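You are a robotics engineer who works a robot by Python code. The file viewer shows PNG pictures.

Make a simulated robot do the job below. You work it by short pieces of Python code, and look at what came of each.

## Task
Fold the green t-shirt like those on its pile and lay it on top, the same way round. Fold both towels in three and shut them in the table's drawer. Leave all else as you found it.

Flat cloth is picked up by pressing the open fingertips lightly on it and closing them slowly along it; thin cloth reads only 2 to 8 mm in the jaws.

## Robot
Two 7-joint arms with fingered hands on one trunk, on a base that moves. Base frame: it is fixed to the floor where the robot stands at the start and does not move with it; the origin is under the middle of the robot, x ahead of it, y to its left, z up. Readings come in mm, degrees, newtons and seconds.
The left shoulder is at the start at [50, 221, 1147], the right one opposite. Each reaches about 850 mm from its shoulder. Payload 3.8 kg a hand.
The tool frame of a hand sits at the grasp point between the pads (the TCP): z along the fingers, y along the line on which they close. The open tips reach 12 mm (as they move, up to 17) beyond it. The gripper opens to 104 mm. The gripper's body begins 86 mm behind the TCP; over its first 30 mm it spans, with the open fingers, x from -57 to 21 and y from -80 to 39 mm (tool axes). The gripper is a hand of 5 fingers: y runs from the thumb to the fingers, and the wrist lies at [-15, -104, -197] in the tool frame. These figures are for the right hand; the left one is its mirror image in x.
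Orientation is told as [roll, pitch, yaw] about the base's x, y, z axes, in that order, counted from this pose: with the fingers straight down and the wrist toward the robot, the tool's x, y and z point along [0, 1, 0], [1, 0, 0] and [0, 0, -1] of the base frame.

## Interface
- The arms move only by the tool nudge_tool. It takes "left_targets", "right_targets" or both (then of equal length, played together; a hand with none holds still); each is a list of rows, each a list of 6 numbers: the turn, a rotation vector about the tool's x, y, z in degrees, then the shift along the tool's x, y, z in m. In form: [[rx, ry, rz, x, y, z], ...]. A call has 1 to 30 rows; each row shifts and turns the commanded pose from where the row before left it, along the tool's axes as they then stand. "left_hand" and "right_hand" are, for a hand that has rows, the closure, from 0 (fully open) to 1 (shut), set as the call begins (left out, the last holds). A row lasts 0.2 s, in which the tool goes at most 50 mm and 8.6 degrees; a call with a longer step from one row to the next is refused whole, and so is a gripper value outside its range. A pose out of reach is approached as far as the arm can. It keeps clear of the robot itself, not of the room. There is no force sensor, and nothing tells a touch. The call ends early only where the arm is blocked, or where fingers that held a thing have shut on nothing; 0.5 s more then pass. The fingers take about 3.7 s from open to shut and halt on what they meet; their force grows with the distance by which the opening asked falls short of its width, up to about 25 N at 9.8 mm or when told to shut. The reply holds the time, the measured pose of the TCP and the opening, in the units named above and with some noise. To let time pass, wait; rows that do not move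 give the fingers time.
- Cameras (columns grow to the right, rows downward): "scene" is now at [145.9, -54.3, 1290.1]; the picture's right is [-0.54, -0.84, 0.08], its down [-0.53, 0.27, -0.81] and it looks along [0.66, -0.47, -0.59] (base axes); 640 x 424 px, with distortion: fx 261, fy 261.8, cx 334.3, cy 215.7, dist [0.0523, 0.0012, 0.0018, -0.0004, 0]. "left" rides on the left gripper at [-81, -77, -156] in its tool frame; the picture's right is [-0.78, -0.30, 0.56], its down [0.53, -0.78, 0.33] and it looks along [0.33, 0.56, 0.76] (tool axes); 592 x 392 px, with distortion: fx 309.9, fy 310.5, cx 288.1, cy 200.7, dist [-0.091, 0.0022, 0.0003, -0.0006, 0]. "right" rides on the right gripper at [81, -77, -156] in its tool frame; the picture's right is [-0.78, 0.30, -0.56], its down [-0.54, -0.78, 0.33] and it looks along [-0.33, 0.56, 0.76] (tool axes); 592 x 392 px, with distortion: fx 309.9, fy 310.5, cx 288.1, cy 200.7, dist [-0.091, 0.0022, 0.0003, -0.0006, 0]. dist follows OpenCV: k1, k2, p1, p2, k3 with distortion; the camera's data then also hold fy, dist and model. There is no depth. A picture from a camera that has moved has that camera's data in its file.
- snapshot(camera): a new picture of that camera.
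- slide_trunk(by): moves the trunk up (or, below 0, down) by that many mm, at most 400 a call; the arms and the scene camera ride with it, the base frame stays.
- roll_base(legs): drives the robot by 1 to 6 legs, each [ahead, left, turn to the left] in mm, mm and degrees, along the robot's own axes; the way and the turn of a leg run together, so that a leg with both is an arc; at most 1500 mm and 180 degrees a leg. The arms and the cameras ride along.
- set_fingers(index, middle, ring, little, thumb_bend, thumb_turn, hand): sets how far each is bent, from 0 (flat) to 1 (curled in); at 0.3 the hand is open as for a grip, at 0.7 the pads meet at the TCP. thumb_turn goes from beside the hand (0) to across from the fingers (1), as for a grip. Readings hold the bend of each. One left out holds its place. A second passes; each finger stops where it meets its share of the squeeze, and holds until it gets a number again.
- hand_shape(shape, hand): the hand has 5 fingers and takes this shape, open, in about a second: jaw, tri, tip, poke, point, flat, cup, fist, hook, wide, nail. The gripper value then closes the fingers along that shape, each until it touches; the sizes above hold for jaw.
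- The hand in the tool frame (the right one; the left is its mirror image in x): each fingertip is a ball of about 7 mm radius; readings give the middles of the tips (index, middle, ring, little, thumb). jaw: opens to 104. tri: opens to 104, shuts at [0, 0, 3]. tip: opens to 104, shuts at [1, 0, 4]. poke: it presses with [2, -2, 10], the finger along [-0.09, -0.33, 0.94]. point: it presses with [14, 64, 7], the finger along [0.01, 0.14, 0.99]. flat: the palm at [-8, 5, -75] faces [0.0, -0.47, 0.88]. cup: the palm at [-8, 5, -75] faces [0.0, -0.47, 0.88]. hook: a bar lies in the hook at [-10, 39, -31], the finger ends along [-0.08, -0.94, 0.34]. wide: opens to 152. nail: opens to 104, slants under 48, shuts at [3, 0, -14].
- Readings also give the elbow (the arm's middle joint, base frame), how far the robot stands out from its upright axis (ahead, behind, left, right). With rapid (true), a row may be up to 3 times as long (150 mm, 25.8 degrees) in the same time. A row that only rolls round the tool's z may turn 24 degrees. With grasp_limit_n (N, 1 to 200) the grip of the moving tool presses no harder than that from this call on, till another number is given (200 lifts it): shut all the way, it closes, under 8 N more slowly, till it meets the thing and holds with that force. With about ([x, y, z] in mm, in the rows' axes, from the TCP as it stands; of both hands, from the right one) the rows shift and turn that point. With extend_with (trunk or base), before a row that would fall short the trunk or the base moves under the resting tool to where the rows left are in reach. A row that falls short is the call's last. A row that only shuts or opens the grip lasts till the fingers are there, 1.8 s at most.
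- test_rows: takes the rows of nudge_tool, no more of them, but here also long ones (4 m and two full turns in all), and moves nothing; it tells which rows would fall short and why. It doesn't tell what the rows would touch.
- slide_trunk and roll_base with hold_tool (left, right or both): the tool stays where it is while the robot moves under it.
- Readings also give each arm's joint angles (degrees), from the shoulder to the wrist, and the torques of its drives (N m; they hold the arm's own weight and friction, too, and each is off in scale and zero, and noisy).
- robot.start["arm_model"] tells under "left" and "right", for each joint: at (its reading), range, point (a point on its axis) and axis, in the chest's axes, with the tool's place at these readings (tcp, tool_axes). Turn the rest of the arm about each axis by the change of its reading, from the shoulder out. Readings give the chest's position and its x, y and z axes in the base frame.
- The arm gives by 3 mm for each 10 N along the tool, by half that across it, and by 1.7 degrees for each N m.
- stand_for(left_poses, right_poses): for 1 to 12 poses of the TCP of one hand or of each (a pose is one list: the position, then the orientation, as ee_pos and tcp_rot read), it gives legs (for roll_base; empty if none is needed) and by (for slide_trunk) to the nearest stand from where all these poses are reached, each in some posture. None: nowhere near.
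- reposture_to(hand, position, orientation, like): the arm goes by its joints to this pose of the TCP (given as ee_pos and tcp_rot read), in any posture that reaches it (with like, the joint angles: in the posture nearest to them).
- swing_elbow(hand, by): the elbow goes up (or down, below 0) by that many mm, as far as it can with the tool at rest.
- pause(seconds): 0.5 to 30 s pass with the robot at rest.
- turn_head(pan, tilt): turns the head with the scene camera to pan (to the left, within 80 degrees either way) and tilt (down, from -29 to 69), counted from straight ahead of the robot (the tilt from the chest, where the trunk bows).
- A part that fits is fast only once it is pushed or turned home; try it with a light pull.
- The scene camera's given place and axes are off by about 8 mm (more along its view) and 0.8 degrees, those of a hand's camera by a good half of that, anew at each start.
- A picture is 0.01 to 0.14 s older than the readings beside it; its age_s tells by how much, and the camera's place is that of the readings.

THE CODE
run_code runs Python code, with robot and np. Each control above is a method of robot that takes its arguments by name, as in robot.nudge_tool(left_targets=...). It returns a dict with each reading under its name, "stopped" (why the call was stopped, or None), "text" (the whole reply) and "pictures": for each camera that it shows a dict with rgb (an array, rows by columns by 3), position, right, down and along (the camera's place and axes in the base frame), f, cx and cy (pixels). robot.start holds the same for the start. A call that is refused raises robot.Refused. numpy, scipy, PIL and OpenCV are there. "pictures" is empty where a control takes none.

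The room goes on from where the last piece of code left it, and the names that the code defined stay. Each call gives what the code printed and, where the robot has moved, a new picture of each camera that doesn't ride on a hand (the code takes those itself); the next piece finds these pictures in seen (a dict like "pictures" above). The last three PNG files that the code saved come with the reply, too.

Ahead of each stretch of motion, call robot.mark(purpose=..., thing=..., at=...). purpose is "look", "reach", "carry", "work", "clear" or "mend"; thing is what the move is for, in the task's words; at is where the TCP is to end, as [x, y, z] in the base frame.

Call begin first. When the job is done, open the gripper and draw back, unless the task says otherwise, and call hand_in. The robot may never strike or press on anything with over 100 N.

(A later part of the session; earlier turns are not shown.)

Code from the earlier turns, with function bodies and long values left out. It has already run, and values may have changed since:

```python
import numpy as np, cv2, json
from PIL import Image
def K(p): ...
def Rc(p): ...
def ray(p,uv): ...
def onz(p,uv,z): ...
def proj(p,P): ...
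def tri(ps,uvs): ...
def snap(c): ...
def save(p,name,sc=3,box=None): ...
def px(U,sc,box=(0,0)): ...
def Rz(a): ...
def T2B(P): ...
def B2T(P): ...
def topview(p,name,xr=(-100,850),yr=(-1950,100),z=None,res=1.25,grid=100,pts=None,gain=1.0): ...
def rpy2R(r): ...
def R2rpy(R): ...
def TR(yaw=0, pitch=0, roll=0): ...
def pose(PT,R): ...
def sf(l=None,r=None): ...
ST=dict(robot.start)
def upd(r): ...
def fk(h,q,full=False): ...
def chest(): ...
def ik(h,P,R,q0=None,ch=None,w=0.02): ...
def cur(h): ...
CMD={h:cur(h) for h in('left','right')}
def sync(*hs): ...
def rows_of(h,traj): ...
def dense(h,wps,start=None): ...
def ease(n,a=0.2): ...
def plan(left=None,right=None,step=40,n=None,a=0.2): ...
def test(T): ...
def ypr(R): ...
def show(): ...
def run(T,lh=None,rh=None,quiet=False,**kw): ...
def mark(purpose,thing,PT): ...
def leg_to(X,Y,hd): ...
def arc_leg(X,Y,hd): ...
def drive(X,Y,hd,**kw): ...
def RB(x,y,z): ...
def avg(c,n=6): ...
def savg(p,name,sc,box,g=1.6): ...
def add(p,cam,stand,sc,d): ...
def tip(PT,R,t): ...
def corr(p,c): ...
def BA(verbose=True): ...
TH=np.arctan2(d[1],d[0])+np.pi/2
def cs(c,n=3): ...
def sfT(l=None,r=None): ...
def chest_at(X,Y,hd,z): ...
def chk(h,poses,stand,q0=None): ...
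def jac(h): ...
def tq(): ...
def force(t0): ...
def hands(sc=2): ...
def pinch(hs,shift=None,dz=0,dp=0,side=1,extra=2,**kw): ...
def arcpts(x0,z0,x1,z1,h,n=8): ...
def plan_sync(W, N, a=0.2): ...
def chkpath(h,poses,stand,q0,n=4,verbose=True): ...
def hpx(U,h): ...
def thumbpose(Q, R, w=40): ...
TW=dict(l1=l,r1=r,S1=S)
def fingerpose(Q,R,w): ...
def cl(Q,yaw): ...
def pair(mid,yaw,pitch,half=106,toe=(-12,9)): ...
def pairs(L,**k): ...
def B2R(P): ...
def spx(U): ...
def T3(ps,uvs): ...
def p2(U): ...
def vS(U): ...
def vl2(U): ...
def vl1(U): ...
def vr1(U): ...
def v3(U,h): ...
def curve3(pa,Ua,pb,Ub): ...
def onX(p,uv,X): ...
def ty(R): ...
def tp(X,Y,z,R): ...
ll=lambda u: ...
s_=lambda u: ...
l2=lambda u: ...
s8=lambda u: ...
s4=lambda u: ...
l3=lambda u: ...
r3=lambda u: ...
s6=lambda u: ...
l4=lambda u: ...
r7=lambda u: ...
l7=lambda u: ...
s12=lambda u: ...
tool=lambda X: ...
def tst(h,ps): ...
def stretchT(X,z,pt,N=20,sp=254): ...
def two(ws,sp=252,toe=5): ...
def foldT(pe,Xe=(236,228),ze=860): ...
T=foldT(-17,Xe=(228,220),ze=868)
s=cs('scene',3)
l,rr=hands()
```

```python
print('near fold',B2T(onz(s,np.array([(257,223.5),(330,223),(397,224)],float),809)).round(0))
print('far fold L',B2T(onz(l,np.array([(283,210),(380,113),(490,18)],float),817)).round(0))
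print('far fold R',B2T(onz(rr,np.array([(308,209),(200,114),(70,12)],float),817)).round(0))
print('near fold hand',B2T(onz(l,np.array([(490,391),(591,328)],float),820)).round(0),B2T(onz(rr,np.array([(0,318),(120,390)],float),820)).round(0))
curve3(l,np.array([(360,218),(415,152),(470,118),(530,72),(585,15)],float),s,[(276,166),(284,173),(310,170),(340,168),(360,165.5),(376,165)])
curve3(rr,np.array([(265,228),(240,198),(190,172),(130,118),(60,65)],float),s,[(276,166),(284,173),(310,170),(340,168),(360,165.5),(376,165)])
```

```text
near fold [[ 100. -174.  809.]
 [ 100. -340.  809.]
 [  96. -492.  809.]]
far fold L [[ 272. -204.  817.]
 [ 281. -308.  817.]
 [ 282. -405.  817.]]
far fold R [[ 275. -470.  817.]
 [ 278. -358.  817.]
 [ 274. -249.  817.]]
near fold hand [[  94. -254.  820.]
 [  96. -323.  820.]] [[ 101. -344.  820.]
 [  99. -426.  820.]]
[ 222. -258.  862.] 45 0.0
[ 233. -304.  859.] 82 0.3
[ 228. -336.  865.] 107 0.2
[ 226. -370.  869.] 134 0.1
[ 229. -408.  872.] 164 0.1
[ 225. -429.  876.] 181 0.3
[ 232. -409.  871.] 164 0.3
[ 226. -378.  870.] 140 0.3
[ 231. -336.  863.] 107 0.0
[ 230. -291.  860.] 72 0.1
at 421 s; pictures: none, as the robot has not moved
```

```python
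for pe in(-16,-13,-10,-7):
    RL=TR(-5,pe); RR=TR(5,pe)
    T=plan_sync({'left':[((252,-210,849),RL)],'right':[((244,-459,849),RR)]},5)
    T2={'left':[],'right':[]}
    off=[(0,0),(1,0),(3,1),(5,3),(9,8),(14,17),(18,32),(20,52),(18,75),(12,95),(8,105)]
    for i,(dx,dz) in enumerate(off):
        w=min(50,5.6*(i+1)); 
        for h,R in(('left',RL),('right',RR)):
            A=Rz(-TH)@R; Q=T[h][-1][0]+A@[0,6,4]
            R2=TR(-5 if h=='left' else 5,pe+max(0,i-4)*2.5)
            T2[h].append(fingerpose(Q+[dx,0,dz],R2,w))
    r=robot.test_rows(**{h+'_targets':rows_of(h,T[h]+T2[h]) for h in T}); print(pe,r['text'][:200].split('\n')[0:2])
    if 'every row' in r['text']: break
if 'every row' in r['text']:
    mark('work','white towel',T['right'][-1][0]); r=run(T)
    l,rr=hands()
    print('far fold L',B2T(onz(l,np.array([(283,210),(380,113),(490,18)],float),817)).round(0))
    s=cs('scene',3); savg(s,'s.png',4,(200,130,450,290),1.2)
```

```text
-16 ['every row is in reach', 'left fingertips at the last pose, as now bent (base frame): [[917.0, -270.0, 948.0], [924.0, -251.0, 948.0], [926.0, -238.0, 952.0], [934.0, -224.0, 965.0], [912.0, -260.0, 950.0']
left T [ 250.9 -210.9  848.9] ypr [ -5.3 -16.4  -0. ] err [-1.1 -0.9 -0.1] w 0.0 q [ 84.   8. -60.  30.  54. -70.  13.] elb [-112. -116. 1080.]
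right T [ 244.2 -459.2  849.2] ypr [  5.1 -16.   -0.2] err [ 0.2 -0.2  0.2] w 0.0 q [ 79.   4. -45.  35.  38. -75.  16.] elb [-115. -574. 1060.]
t 422.8 base T [-451.  -353.2] 0.1 chest [-437.6 -353.4 1145.7] bow 8.6 [-218.0, 238.0] None
far fold L [[ 289. -211.  817.]
 [ 298. -307.  817.]
 [ 298. -396.  817.]]
at 423 s; pictures: scene, h.png, s.png
```

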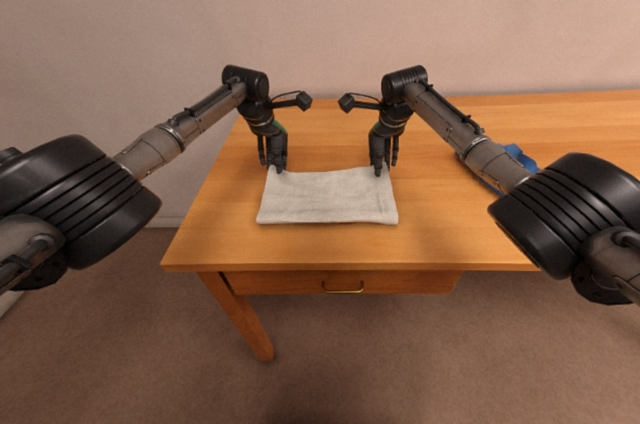

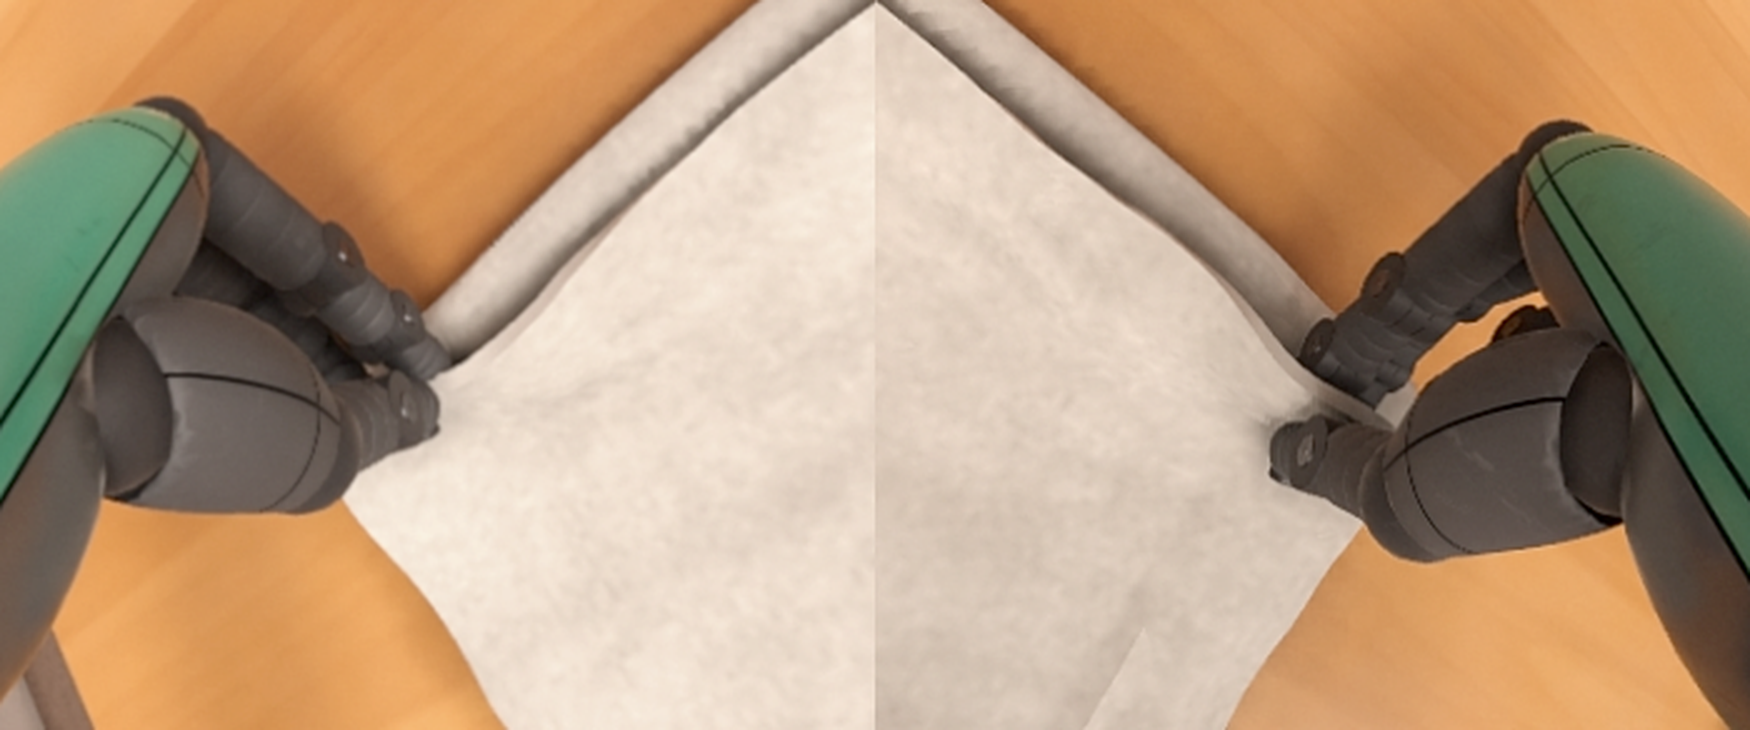

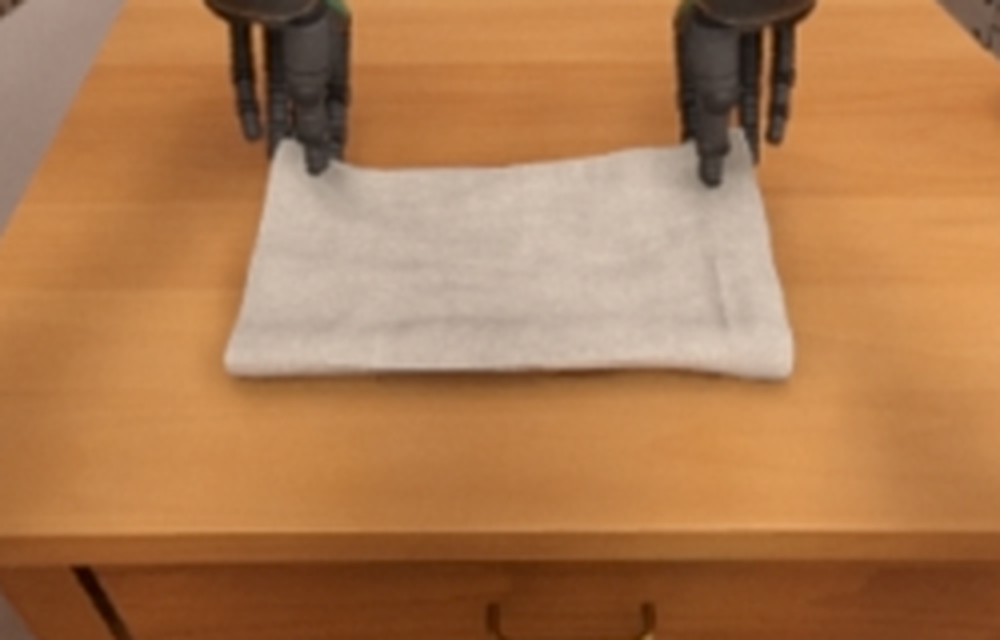

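```python
def hl(x,y): return (130+x/2.5,100+y/2.5)
def hr(x,y): return (112+(x-875)/2.5,100+y/2.5)
print('far fold L',B2T(onz(l,np.array([hl(425,312),hl(570,170),hl(750,5)],float),817)).round(0))
print('far fold R',B2T(onz(rr,np.array([hr(1335,320),hr(1160,160),hr(990,10)],float),817)).round(0))
Sx=[(276,166),(284,171.5),(300,172.5),(325,171.5),(345,169),(360,167),(376,166)]
curve3(l,np.array([hl(470,355),hl(540,290),hl(620,215),hl(730,115),hl(860,15)],float),s,Sx)
curve3(rr,np.array([hr(1290,365),hr(1220,275),hr(1100,190),hr(990,100),hr(890,20)],float),s,Sx)
```

```text
far fold L [[ 272. -216.  817.]
 [ 278. -273.  817.]
 [ 281. -334.  817.]]
far fold R [[ 274. -463.  817.]
 [ 278. -394.  817.]
 [ 281. -337.  817.]]
[ 249. -228.  840.] 25 0.2
[ 253. -251.  836.] 43 0.3
[ 256. -277.  834.] 62 0.3
[ 258. -311.  833.] 88 0.2
[ 257. -344.  838.] 113 0.2
[ 245. -441.  859.] 188 0.3
[ 254. -418.  851.] 169 0.2
[ 253. -385.  846.] 144 0.0
[ 256. -354.  839.] 120 0.2
[ 257. -326.  834.] 99 0.0
at 423 s; pictures: none, as the robot has not moved
```

```python
pe=-13
RL=TR(-5,pe); RR=TR(5,pe)
T=plan_sync({'left':[((261,-210,848),RL)],'right':[((251,-459,848),RR)]},3)
T2={'left':[],'right':[]}
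off=[(0,0),(1,0),(3,1),(5,3),(9,8),(14,17),(18,32),(20,52),(18,75),(12,95),(8,105)]
for i,(dx,dz) in enumerate(off):
    w=min(50,5.6*(i+1))
    for h,R in(('left',RL),('right',RR)):
        A=Rz(-TH)@R; Q=T[h][-1][0]+A@[0,6,4]
        T2[h].append(fingerpose(Q+[dx,0,dz],TR(-5 if h=='left' else 5,pe+max(0,i-4)*2.5),w))
r=robot.test_rows(**{h+'_targets':rows_of(h,T[h]+T2[h]) for h in T}); print(r['text'][:200].split('\n')[0])
if 'every row' in r['text']:
    mark('work','white towel',T['right'][-1][0]); r=run(T,quiet=True)
    mark('clear','white towel',T2['right'][-1][0]); r=run(T2,lh=1-50/104,rh=1-50/104)
    l,rr=hands()
    Image.fromarray(np.hstack([l['rgb'],rr['rgb']])).save('lr.png')
    s=cs('scene',3); savg(s,'s.png',4,(200,130,450,290),1.2)
```

```text
every row is in reach
left T [ 241.  -208.   950.4] ypr [-4.9  1.7 -0.1] err [-0.4 -0.4 -0.2] w 49.8 q [ 81.  29. -60.  73.  48. -72.  33.] elb [-140.  -13. 1071.]
right T [ 232.  -461.6  950.5] ypr [ 4.9  2.  -0.4] err [ 0.5 -0.2 -0.1] w 49.8 q [ 71.  20. -45.  75.  33. -80.  30.] elb [-137. -653. 1030.]
t 426.5 base T [-451.1 -353.2] 0.1 chest [-437.8 -353.2 1145.6] bow 8.6 [-218.0, 238.0] None
at 426 s; pictures: scene, h.png, lr.png, s.png
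```

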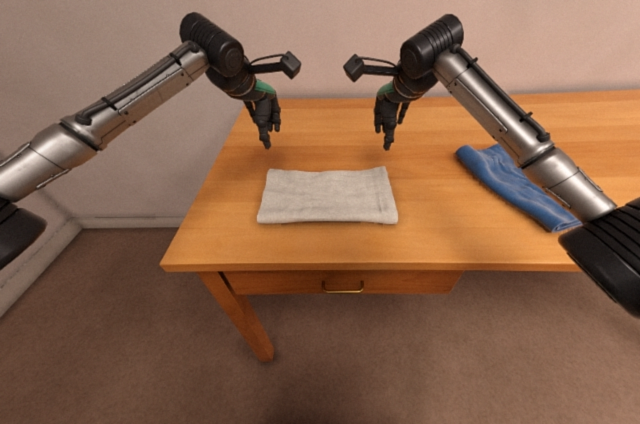

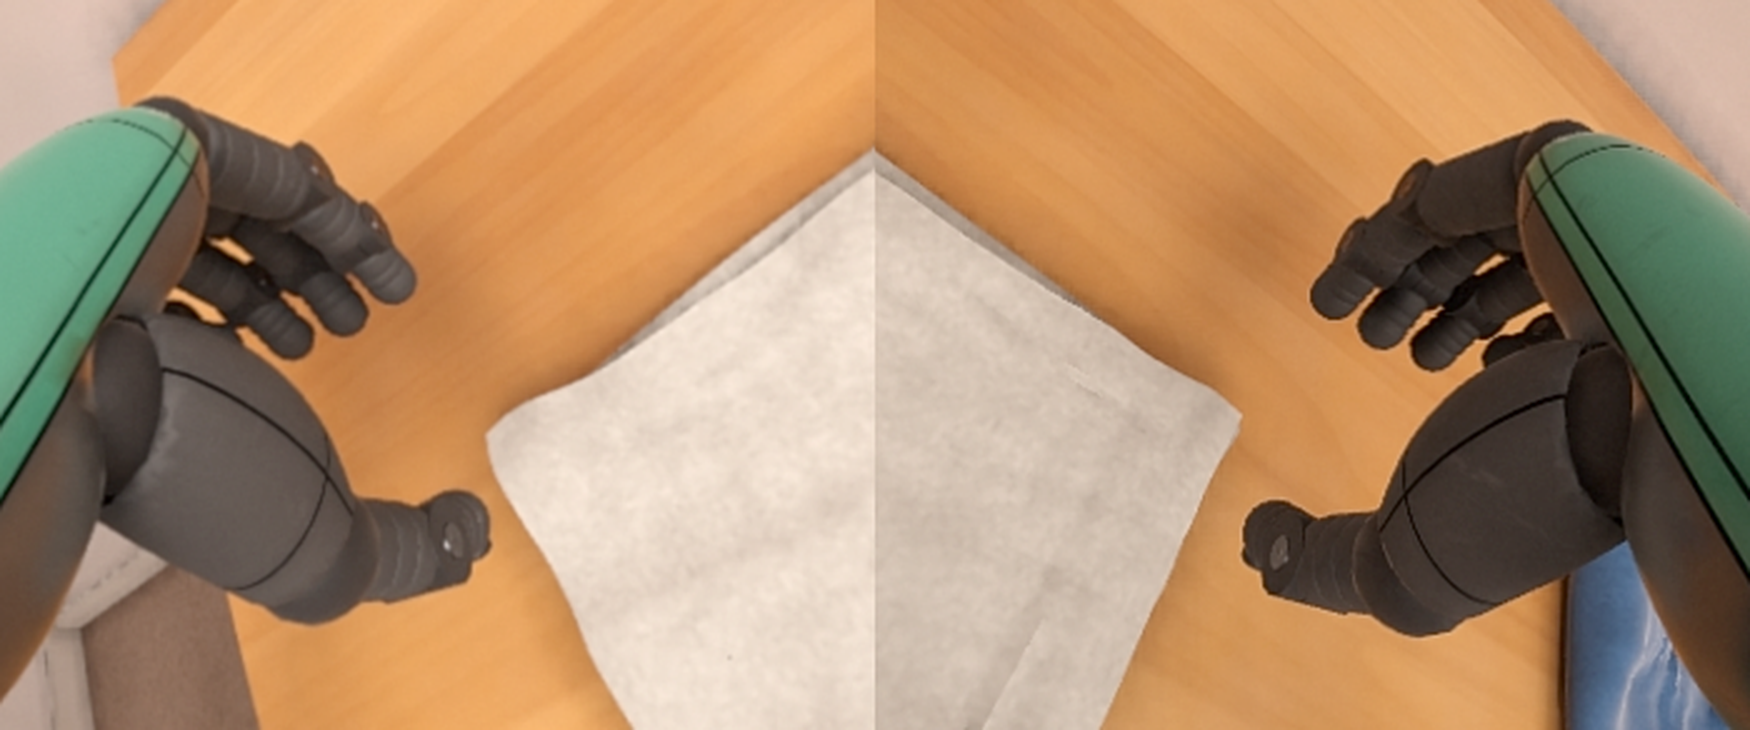

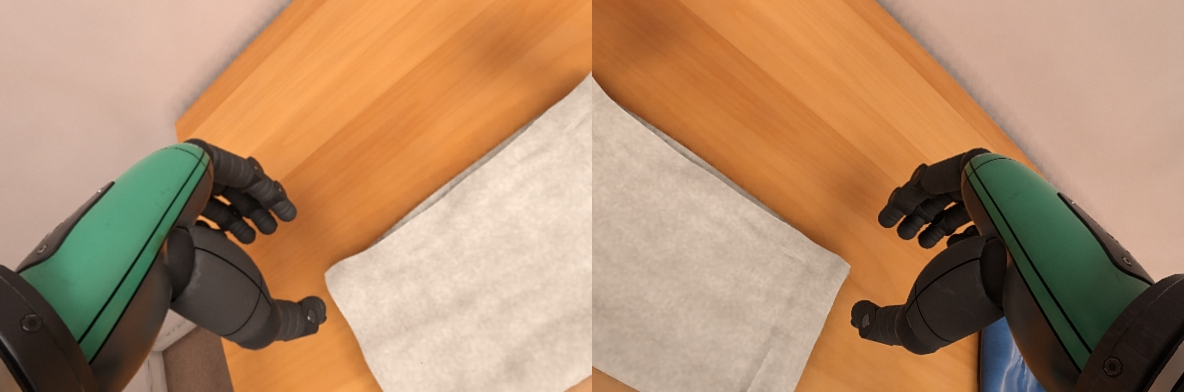

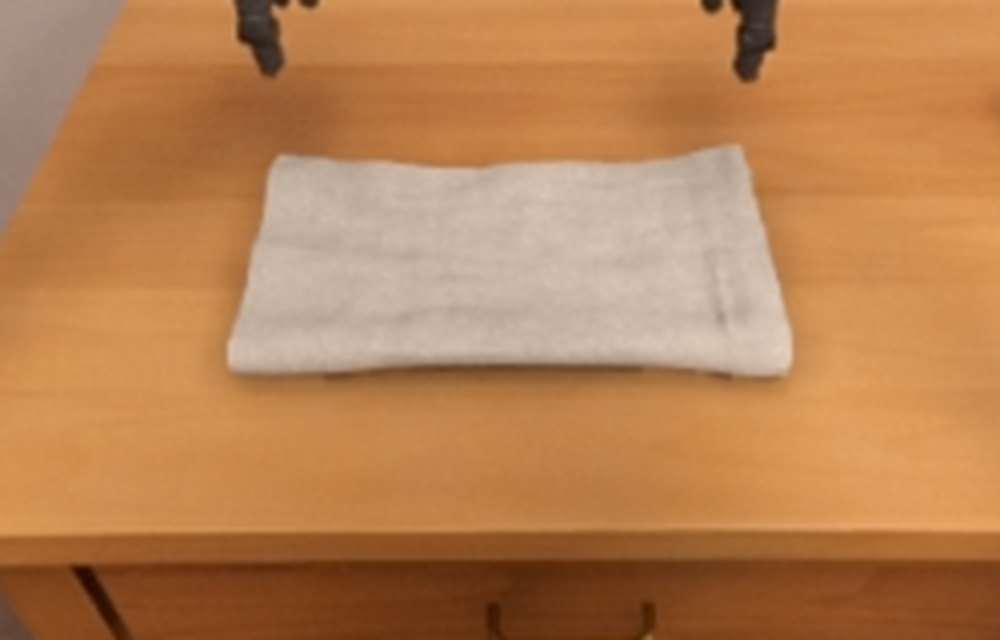

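```python
TW['w4']=(s,l,rr)
s3,l3,r3=TW['w3']; s1=TW['w1'][0]
savg(s,'a.png',5,(210,255,480,310),1.8)
savg(l3,'b.png',2,(0,100,592,392),2.0); savg(r3,'c.png',2,(0,0,592,392),2.2)
```

```text
at 426 s; pictures: a.png, b.png, c.png
```

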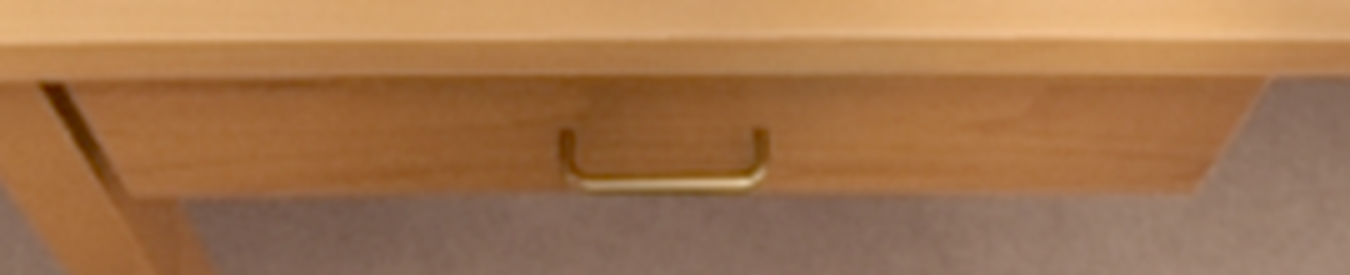

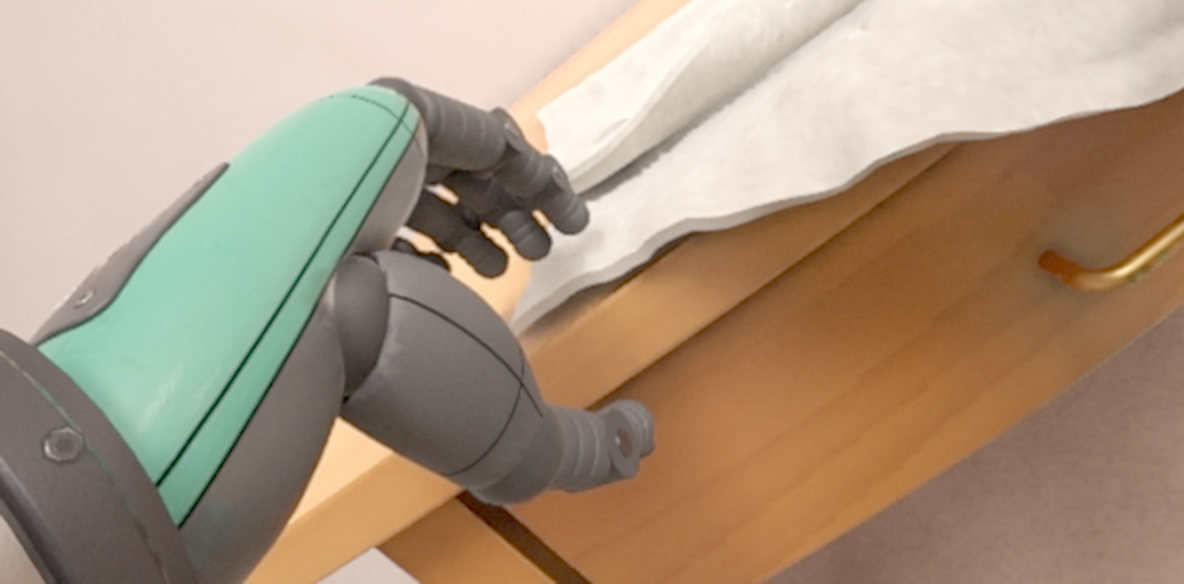

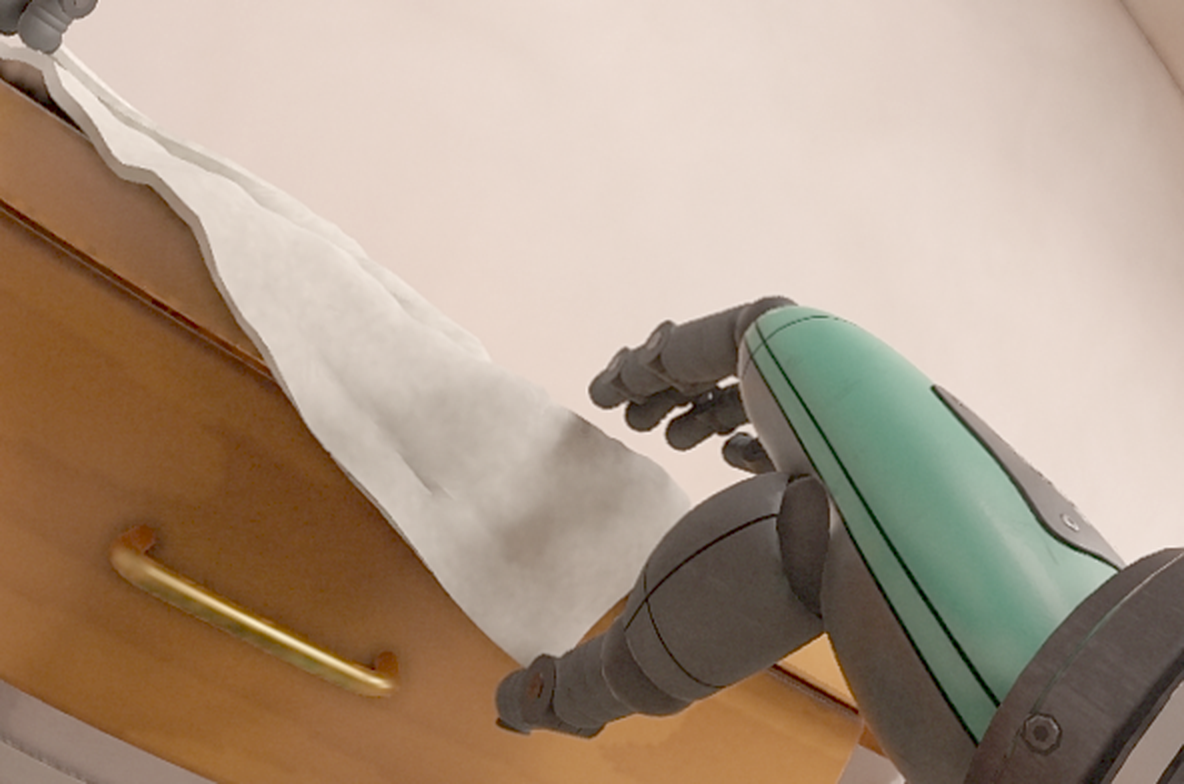

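```python
def sa(x,y): return (210+x/5-0.4,255+y/5-0.4)
print('post L',T3([s,l3,r3],[sa(567,132),(523.5,229),(72,267)]))
print('post R',T3([s,r3],[sa(761,130),(193,330)]))
curve3(r3,np.array([(85,295),(120,313),(160,334)],float),s,[sa(575,182),sa(660,183),sa(755,182)])
curve3(l3,np.array([(565,233),(580,222),(590,214)],float),s,[sa(575,182),sa(660,183),sa(755,182)])
for nm,uv in dict(bl=sa(130,196),br=sa(1196,192),tl=sa(62,84),tr=sa(1272,75)).items(): print(nm,np.ravel(onX(s,np.array([uv]),15)).round(0))
print('face bottom',np.ravel(onX(l3,np.array([(450,352)],float),15)).round(0),np.ravel(onX(r3,np.array([(50,366)],float),15)).round(0))
print('top underside',np.ravel(onX(l3,np.array([(350,268)],float),0)).round(0),np.ravel(onX(r3,np.array([(50,132)],float),0)).round(0))
print('face top',np.ravel(onX(r3,np.array([(50,137)],float),15)).round(0))
```

```text
post L (array([  12.6, -324. ,  704.4]), [1.1, 1.4, 2.2])
post R (array([  12.7, -413.7,  705.4]), [0.5, 0.5])
[ -12. -344.  703.] 41 0.0
[ -12. -366.  703.] 94 0.0
[ -12. -392.  703.] 158 0.1
[ -10. -337.  700.] 25 0.0
[ -10. -350.  700.] 55 0.0
[ -11. -358.  700.] 76 0.0
bl [  15. -102.  641.]
br [  15. -633.  643.]
tl [  15. -101.  747.]
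tr [  15. -633.  751.]
face bottom [  15. -226.  636.] [  15. -346.  642.]
top underside [   0. -209.  770.] [   0. -275.  770.]
face top [  15. -270.  767.]
at 426 s; pictures: none, as the robot has not moved
```

```python
def handle_pose(pt,yaw=0,depth=4,back=0,bar=(-12,-360,703)):
    R=TR(yaw,pt); A=Rz(-TH)@R
    return (np.array(bar,float)+A@[0,0,depth-back],R)
for pt in(75,68):
    W=[((90,-450,935),TR(4,25)),((-35,-410,850),TR(2,50)),((-62,-370,765),TR(0,pt-5)),handle_pose(pt,back=40),handle_pose(pt)]
    T=plan(right=W,step=40); r=robot.test_rows(right_targets=rows_of('right',T['right'])); print(pt,len(T['right']),r['text'][:300].split('\n')[0])
    chkpath('right',W,(-451,-353,0,1146),ST['right_joint angles'])
print(ST['stands out'])
```

```text
75 14 right hand would fall short: row 11, 12 (row 11: the arm would meet the robot's body; short by 38.0 mm and 6.0 degrees; the last pose is in reach with the trunk moved by -150.0 mm; with extend_with the robot looks for a place from which the rows are in reach)
right [  90. -450.  935.] [ 4. 25.  0.] q [ 43.  39. -45. 126.   5. -77.  54.] e 0.0 0.0 elb [-246. -740.  952.]
right [ -35. -410.  850.] [ 2. 50.  0.] q [ 17.  42. -69. 130. -64. -73.  86.] e 0.0 0.0 elb [-351. -747.  908.]
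right [ -62. -370.  765.] [-0. 70.  0.] q [ 17.  26. -81.  95. -97. -85. 112.] e 0.0 0.0 elb [-353. -677.  869.]
right [ -46.8 -360.   712.3] [ 0. 75. -0.] q [  19.   17.  -83.   73. -102.  -89.  124.] e 0.0 0.0 elb [-341. -629.  858.]
right [  -8.1 -360.   702. ] [ 0. 75. -0.] q [  23.   13.  -81.   65. -100.  -87.  129.] e 0.0 0.0 elb [-323. -612.  859.]
68 14 right hand would fall short: row 11, 12 (row 11: the arm would meet the robot's body; short by 23.0 mm and 3.0 degrees; the last pose is in reach with the trunk moved by -150.0 mm; with extend_with the robot looks for a place from which the rows are in reach)
right [  90. -450.  935.] [ 4. 25.  0.] q [ 43.  39. -45. 126.   5. -77.  54.] e 0.0 0.0 elb [-246. -740.  952.]
right [ -35. -410.  850.] [ 2. 50.  0.] q [ 17.  42. -69. 130. -64. -73.  86.] e 0.0 0.0 elb [-351. -747.  908.]
right [ -62. -370.  765.] [-0. 63.  0.] q [ 16.  28. -80. 102. -90. -81. 107.] e 0.0 0.0 elb [-358. -687.  872.]
right [ -45.4 -360.   716.5] [ 0. 68. -0.] q [ 18.  20. -81.  82. -96. -84. 119.] e 0.0 0.0 elb [-346. -648.  861.]
right [  -8.3 -360.   701.5] [ 0. 68. -0.] q [ 22.  17. -80.  74. -94. -81. 123.] e 0.0 0.0 elb [-328. -631.  861.]
[760.0, 390.0, 420.0, 380.0]
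at 426 s; pictures: scene
```

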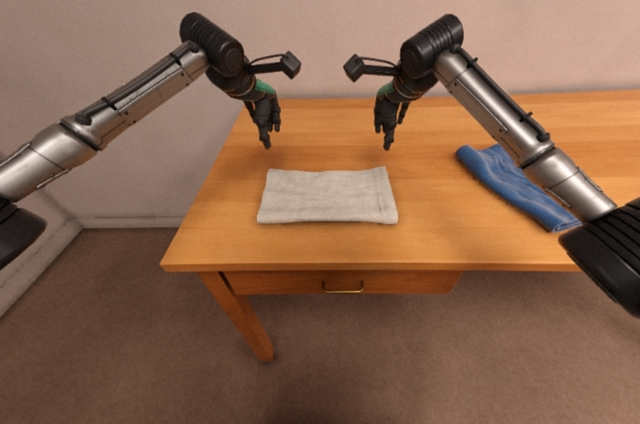

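```python
for dx in(50,80,110):
    pt=72
    W=[((90,-450,935),TR(4,25)),((-35,-410,850),TR(2,50)),((-62,-370,765),TR(0,pt-5)),handle_pose(pt,back=40),handle_pose(pt)]
    W=[(np.array(p,float)+[dx,0,0],R) for p,R in W]
    T=plan(right=W,step=40); r=robot.test_rows(right_targets=rows_of('right',T['right'])); print(dx,len(T['right']),r['text'][:300].split('\n')[0])
```

```text
50 13 every row is in reach
80 14 every row is in reach
110 15 every row is in reach
at 426 s; pictures: scene
```

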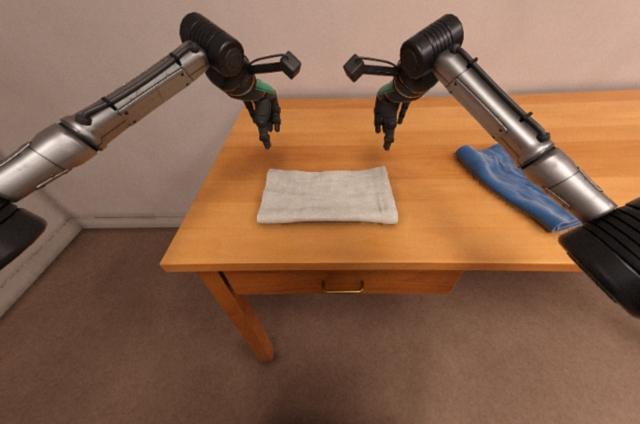

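```python
print('start in T',B2T([0,0,0]),np.degrees(TH))
mark('reach',"the table's drawer",(-8,-360,702))
upd(robot.roll_base(legs=[[-110,0,0]])); sync()
pt=72
W=[((15,-445,915),TR(4,28)),((-50,-405,835),TR(2,52)),((-66,-370,760),TR(0,pt-4)),handle_pose(pt,back=36)]
T=plan(right=W,step=40); r=robot.test_rows(right_targets=rows_of('right',T['right'])); print(len(T['right']),r['text'][:300].split('\n')[0])
for P,R in T['right']: 
    A=Rz(-TH)@R; print(P.round(0),(P+A@[0,-28,3]).round(0),(P+A@[0,28,4]).round(0),(P+A@[0,50,-45]).round(0))
if 'every row' in r['text']:
    r=run(T,rh=1-32/104)
    rr=cs('right',3); savg(rr,'r.png',2,(0,0,592,392),1.8)
```

```text
start in T [-718.  -257.5    0. ] -18.972799464596562
11 every row is in reach
[ 108. -461.  948.] [  81. -464.  943.] [ 136. -459.  947.] [ 154. -457.  997.]
[  80. -458.  943.] [  53. -461.  934.] [ 108. -456.  944.] [ 120. -455.  996.]
[  46. -453.  931.] [  21. -455.  919.] [  74. -451.  936.] [  78. -450.  990.]
[  16. -445.  916.] [  -7. -447.  900.] [  43. -444.  925.] [  40. -444.  979.]
[ -10. -435.  895.] [ -31. -436.  876.] [  15. -434.  908.] [   4. -434.  961.]
[ -34. -421.  866.] [ -52. -421.  845.] [ -11. -419.  883.] [ -29. -420.  934.]
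[ -50. -405.  834.] [ -65. -405.  810.] [ -30. -404.  854.] [ -55. -405.  901.]
[ -61. -386.  798.] [ -72. -386.  772.] [ -44. -385.  820.] [ -76. -386.  863.]
[ -66. -369.  758.] [ -74. -369.  731.] [ -52. -369.  782.] [ -89. -369.  821.]
[ -54. -362.  728.] [ -60. -362.  701.] [ -41. -362.  753.] [ -79. -362.  790.]
[ -42. -360.  713.] [ -48. -360.  685.] [ -30. -360.  738.] [ -70. -360.  774.]
left T [ 131.7 -208.7  950.3] ypr [-5.   1.8 -0. ] err [-0.8  0.2  0.8] w 49.8 q [ 80.  29. -60.  73.  48. -72.  33.] elb [-250.  -14. 1071.]
right T [ -42.5 -360.2  713.5] ypr [-0.2 72.2  0.2] err [-0.1 -0.2  0.6] w 32.3 q [ 27.  11. -74.  62. -98. -76. 130.] elb [-406. -601.  866.]
t 431.2 base T [-562.1 -357.5] 0.5 chest [-547.1 -354.1 1146.2] bow 8.5 [-219.0, 238.0] None
at 431 s; pictures: scene, r.png
```

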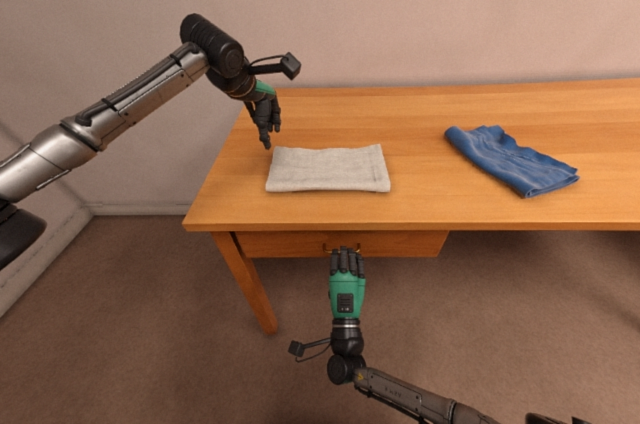

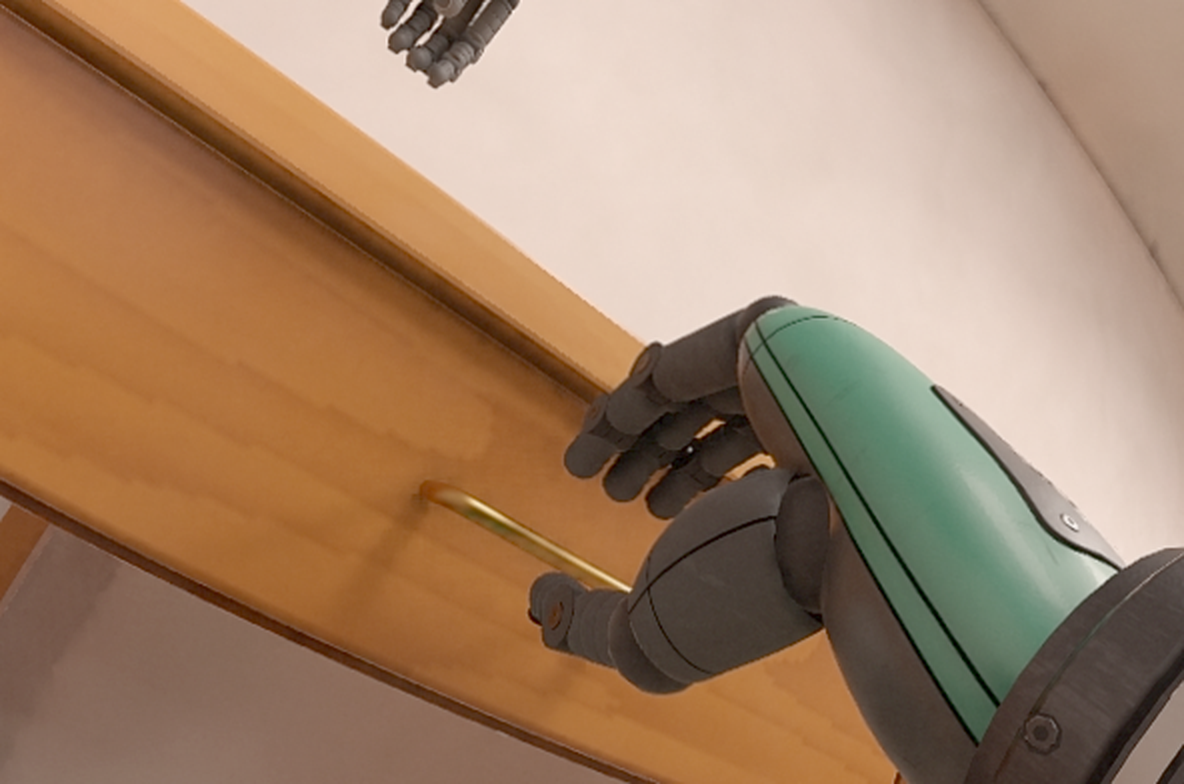

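```python
print(proj(rr,T2B(np.array([(12.6,-324,704.4),(-12,-344,703),(-12,-366,703),(-12,-385,703)]))).round(1))
for uv in[(250,262),(280,278),(305,291)]: print(np.ravel(onX(rr,np.array([uv],float),-12)).round(1))
curve3(rr,np.array([(250,262),(280,278),(305,291)],float),r3,[(70,286),(85,295),(120,313),(160,334),(180,342)])
print(T3([rr,r3,l3],[(214,244.5),(72,267),(523.5,229)]))
```

```text
[[213.5 243.3]
 [245.5 261.5]
 [271.4 276.2]
 [292.4 288.1]]
[ -12.  -347.   704.2]
[ -12.  -372.5  704.9]
[ -12.  -395.4  705.6]
[ -14. -346.  704.] 34 0.0
[ -16. -371.  705.] 106 0.0
[ -19. -391.  705.] 165 0.0
(array([  13.2, -324.7,  703.9]), [0.2, 1.7, 1.8])
at 431 s; pictures: none, as the robot has not moved
```

```python
Ph,Rh=handle_pose(72,depth=5.5,bar=(-14,-360,704))
T=plan(right=[(Ph,Rh)],step=14)
mark('reach',"the table's drawer",Ph)
r=run(T,quiet=True)
r=run({'right':[(Ph,Rh)]*6},rh=1)
print(ST['right_fingertips'],ST['right_joint torques'])
tq0=np.array(ST['right_joint torques'])
rr=cs('right',2); savg(rr,'r.png',3,(150,130,450,392),1.8)
T=plan(right=[(Ph+[-100,0,0],Rh)],step=14); r=robot.test_rows(right_targets=rows_of('right',T['right'])); print(len(T['right']),r['text'][:300].split('\n')[0])
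if 'every row' in r['text'] and ST['right_width']>2:
    mark('work',"the table's drawer",Ph+[-100,0,0])
    r=run(T)
    print(ST['right_fingertips'],ST['right_joint torques'])
    s=cs('scene',3); savg(s,'s.png',3,(170,130,520,400),1.5)
```

```text
left T [ 132.2 -208.4  949.7] ypr [-5.   1.7 -0.1] err [-0.3  0.4  0.2] w 49.8 q [ 80.  29. -60.  73.  48. -72.  33.] elb [-250.  -14. 1071.]
right T [  -6.2 -360.9  702.6] ypr [ 1.9 72.  -2.3] err [ 2.5 -0.9  0.3] w 0.0 q [ 31.   6. -73.  50. -98. -75. 135.] elb [-386. -575.  873.]
t 434.5 base T [-562.1 -357.4] 0.5 chest [-546.3 -353.6 1146.1] bow 8.6 [-219.0, 238.0] None
[[4.8, 3.7, 3.6], [-11.7, 1.8, 3.5], [-27.3, 6.3, 0.6], [-43.3, 4.1, -10.6], [2.0, -7.9, 2.0]] [6.01, -3.24, 2.47, 5.56, -0.65, -0.9, 0.28]
8 every row is in reach
at 435 s; pictures: scene, r.png
```

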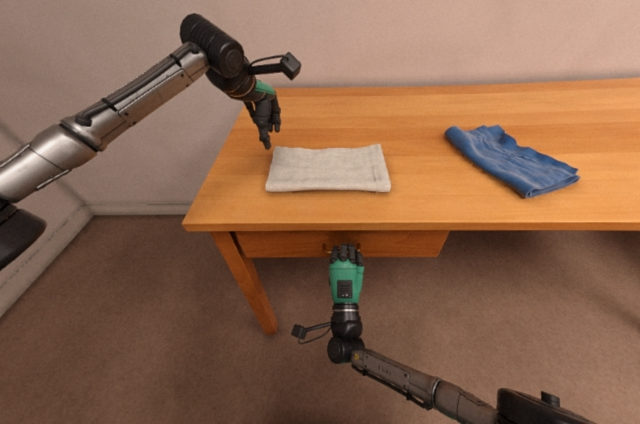

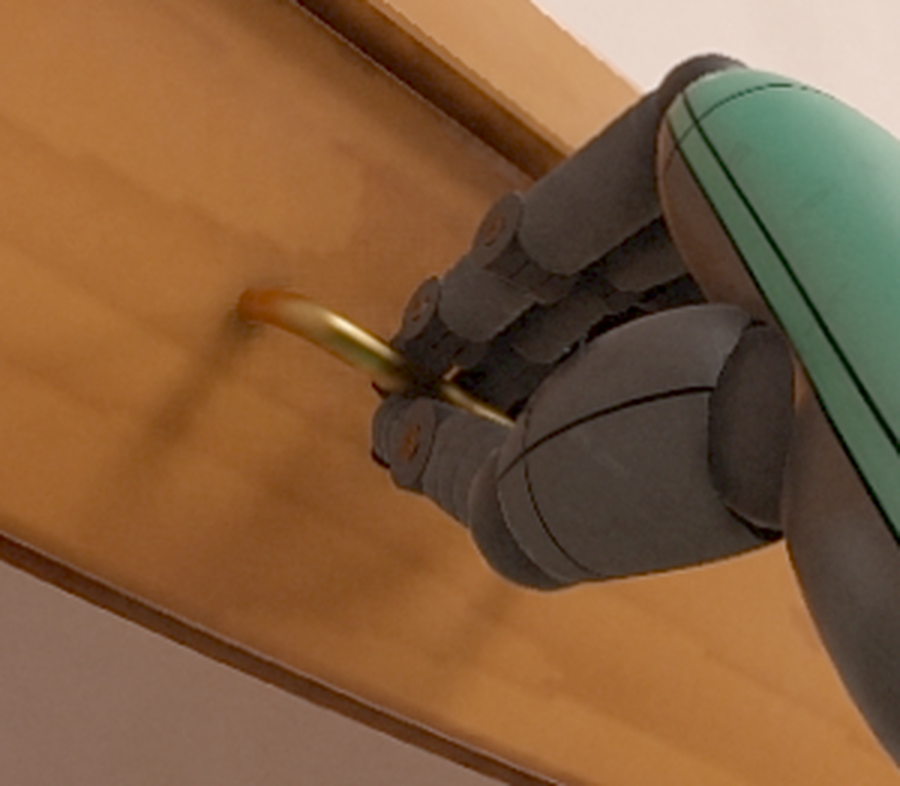

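```python
mark('work',"the table's drawer",Ph+[-100,0,0])
r=run(T)
print(ST['right_fingertips'],ST['right_joint torques'])
s=cs('scene',3); savg(s,'s.png',3,(170,130,520,400),1.5)
rr=cs('right',2); savg(rr,'r.png',2,(0,0,592,392),1.8)
```

```text
left T [ 133.4 -208.5  948.8] ypr [-5.   1.7 -0.1] err [ 0.9  0.3 -0.7] w 49.8 q [ 80.  29. -60.  73.  48. -72.  33.] elb [-250.  -14. 1071.]
right T [-100.2 -360.6  702.7] ypr [ 1.7 72.1 -1.9] err [ 8.5 -0.6  0.4] w 0.0 q [  21.   14.  -76.   68. -101.  -81.  127.] elb [-437. -616.  858.]
t 436.5 base T [-562.1 -357.5] 0.5 chest [-544.9 -353.6 1146.1] bow 8.6 [-219.0, 238.0] None
[[4.8, 3.7, 3.6], [-11.9, 3.6, 4.8], [-27.1, 7.4, 1.1], [-43.0, 2.6, -11.4], [2.0, -7.9, 2.0]] [-2.16, -2.2, -1.06, 6.67, -1.44, -1.83, 0.21]
at 437 s; pictures: scene, s.png, r.png
```

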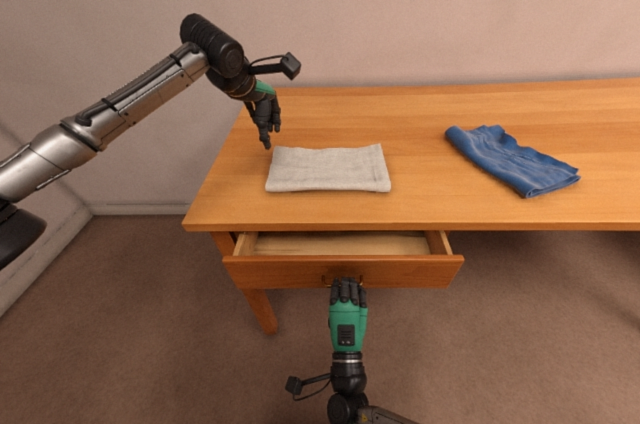

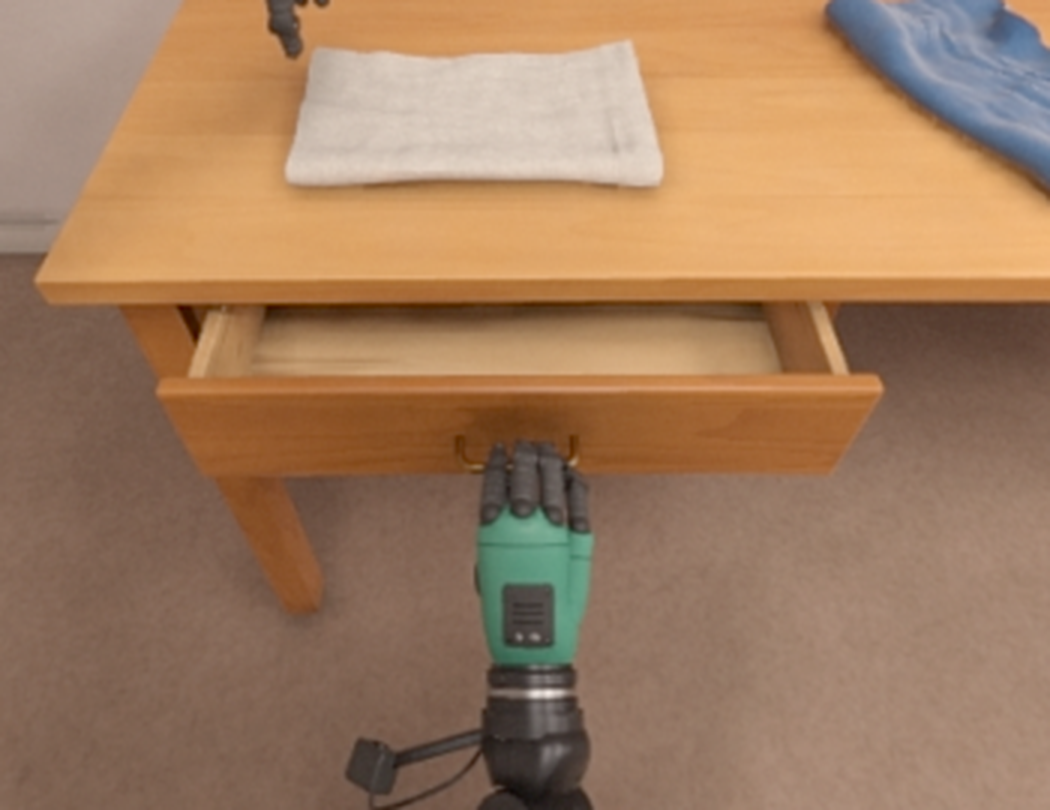

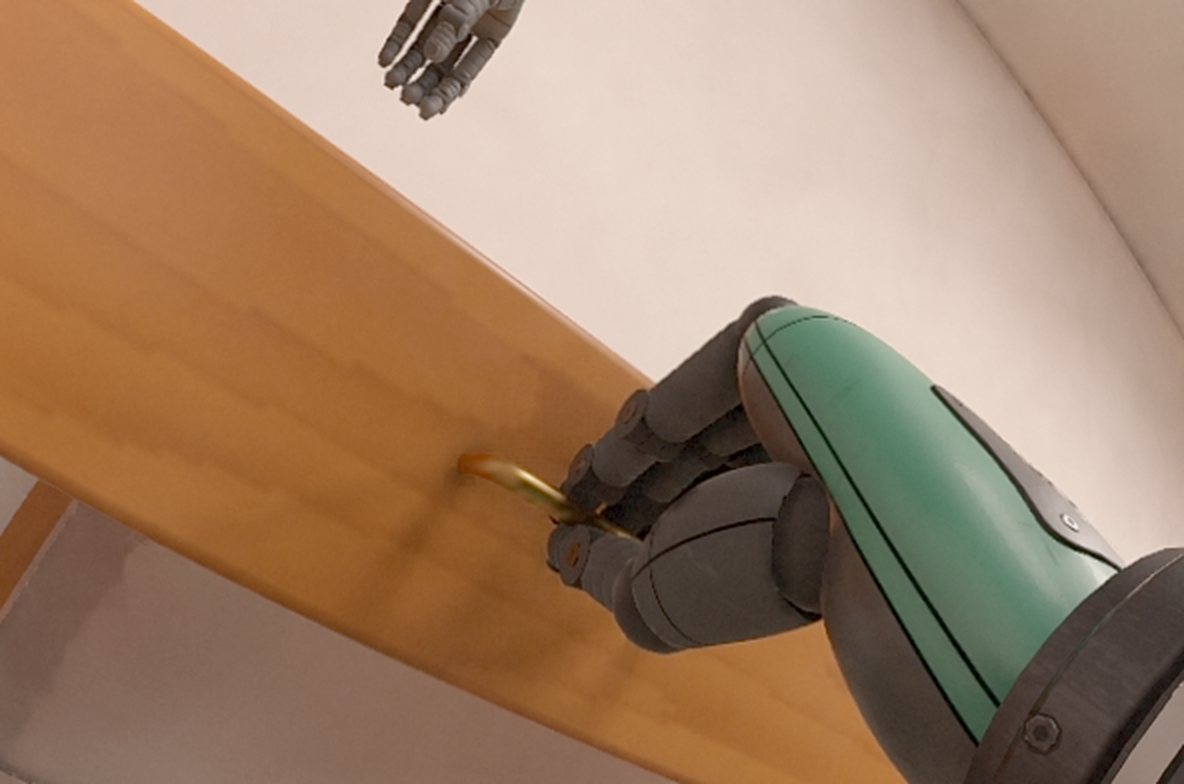

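```python
mark('work',"the table's drawer",Ph+[-260,0,0])
r=upd(robot.roll_base(legs=[[-160,0,0]])); print(r['text'][:200] if r['stopped'] else '')
CMD['right']=(CMD['right'][0]+[-160,0,0],CMD['right'][1]); CMD['left']=cur('left'); show()
print(ST['right_fingertips'],ST['right_joint torques'])
s=cs('scene',3); savg(s,'s.png',3,(170,100,520,370),1.6)
l=cs('left',3); savg(l,'l.png',2,(0,0,592,392),1.5)
```

```text
left T [ -28.9 -208.9  950. ] ypr [-5.   1.8 -0.1] err [0. 0. 0.] w 49.8 q [ 80.  29. -60.  73.  48. -72.  33.] elb [-410.  -14. 1071.]
right T [-267.  -360.5  702.8] ypr [ 2.2 72.1 -2.6] err [ 1.7 -0.5  0.5] w 0.0 q [  20.   14.  -76.   68. -101.  -82.  126.] elb [-600. -617.  858.]
t 438.3 base T [-718.  -352.2] 0.3 chest [-707.8 -353.8 1146.2] bow 8.5 [-219.0, 237.0] None
[[4.8, 3.7, 3.6], [-11.6, 2.0, 3.6], [-27.5, 6.9, 0.2], [-43.0, 2.6, -11.4], [2.0, -7.9, 2.0]] [3.04, -2.3, 2.17, 6.11, -0.92, -1.35, 0.32]
at 438 s; pictures: scene, s.png, l.png
```

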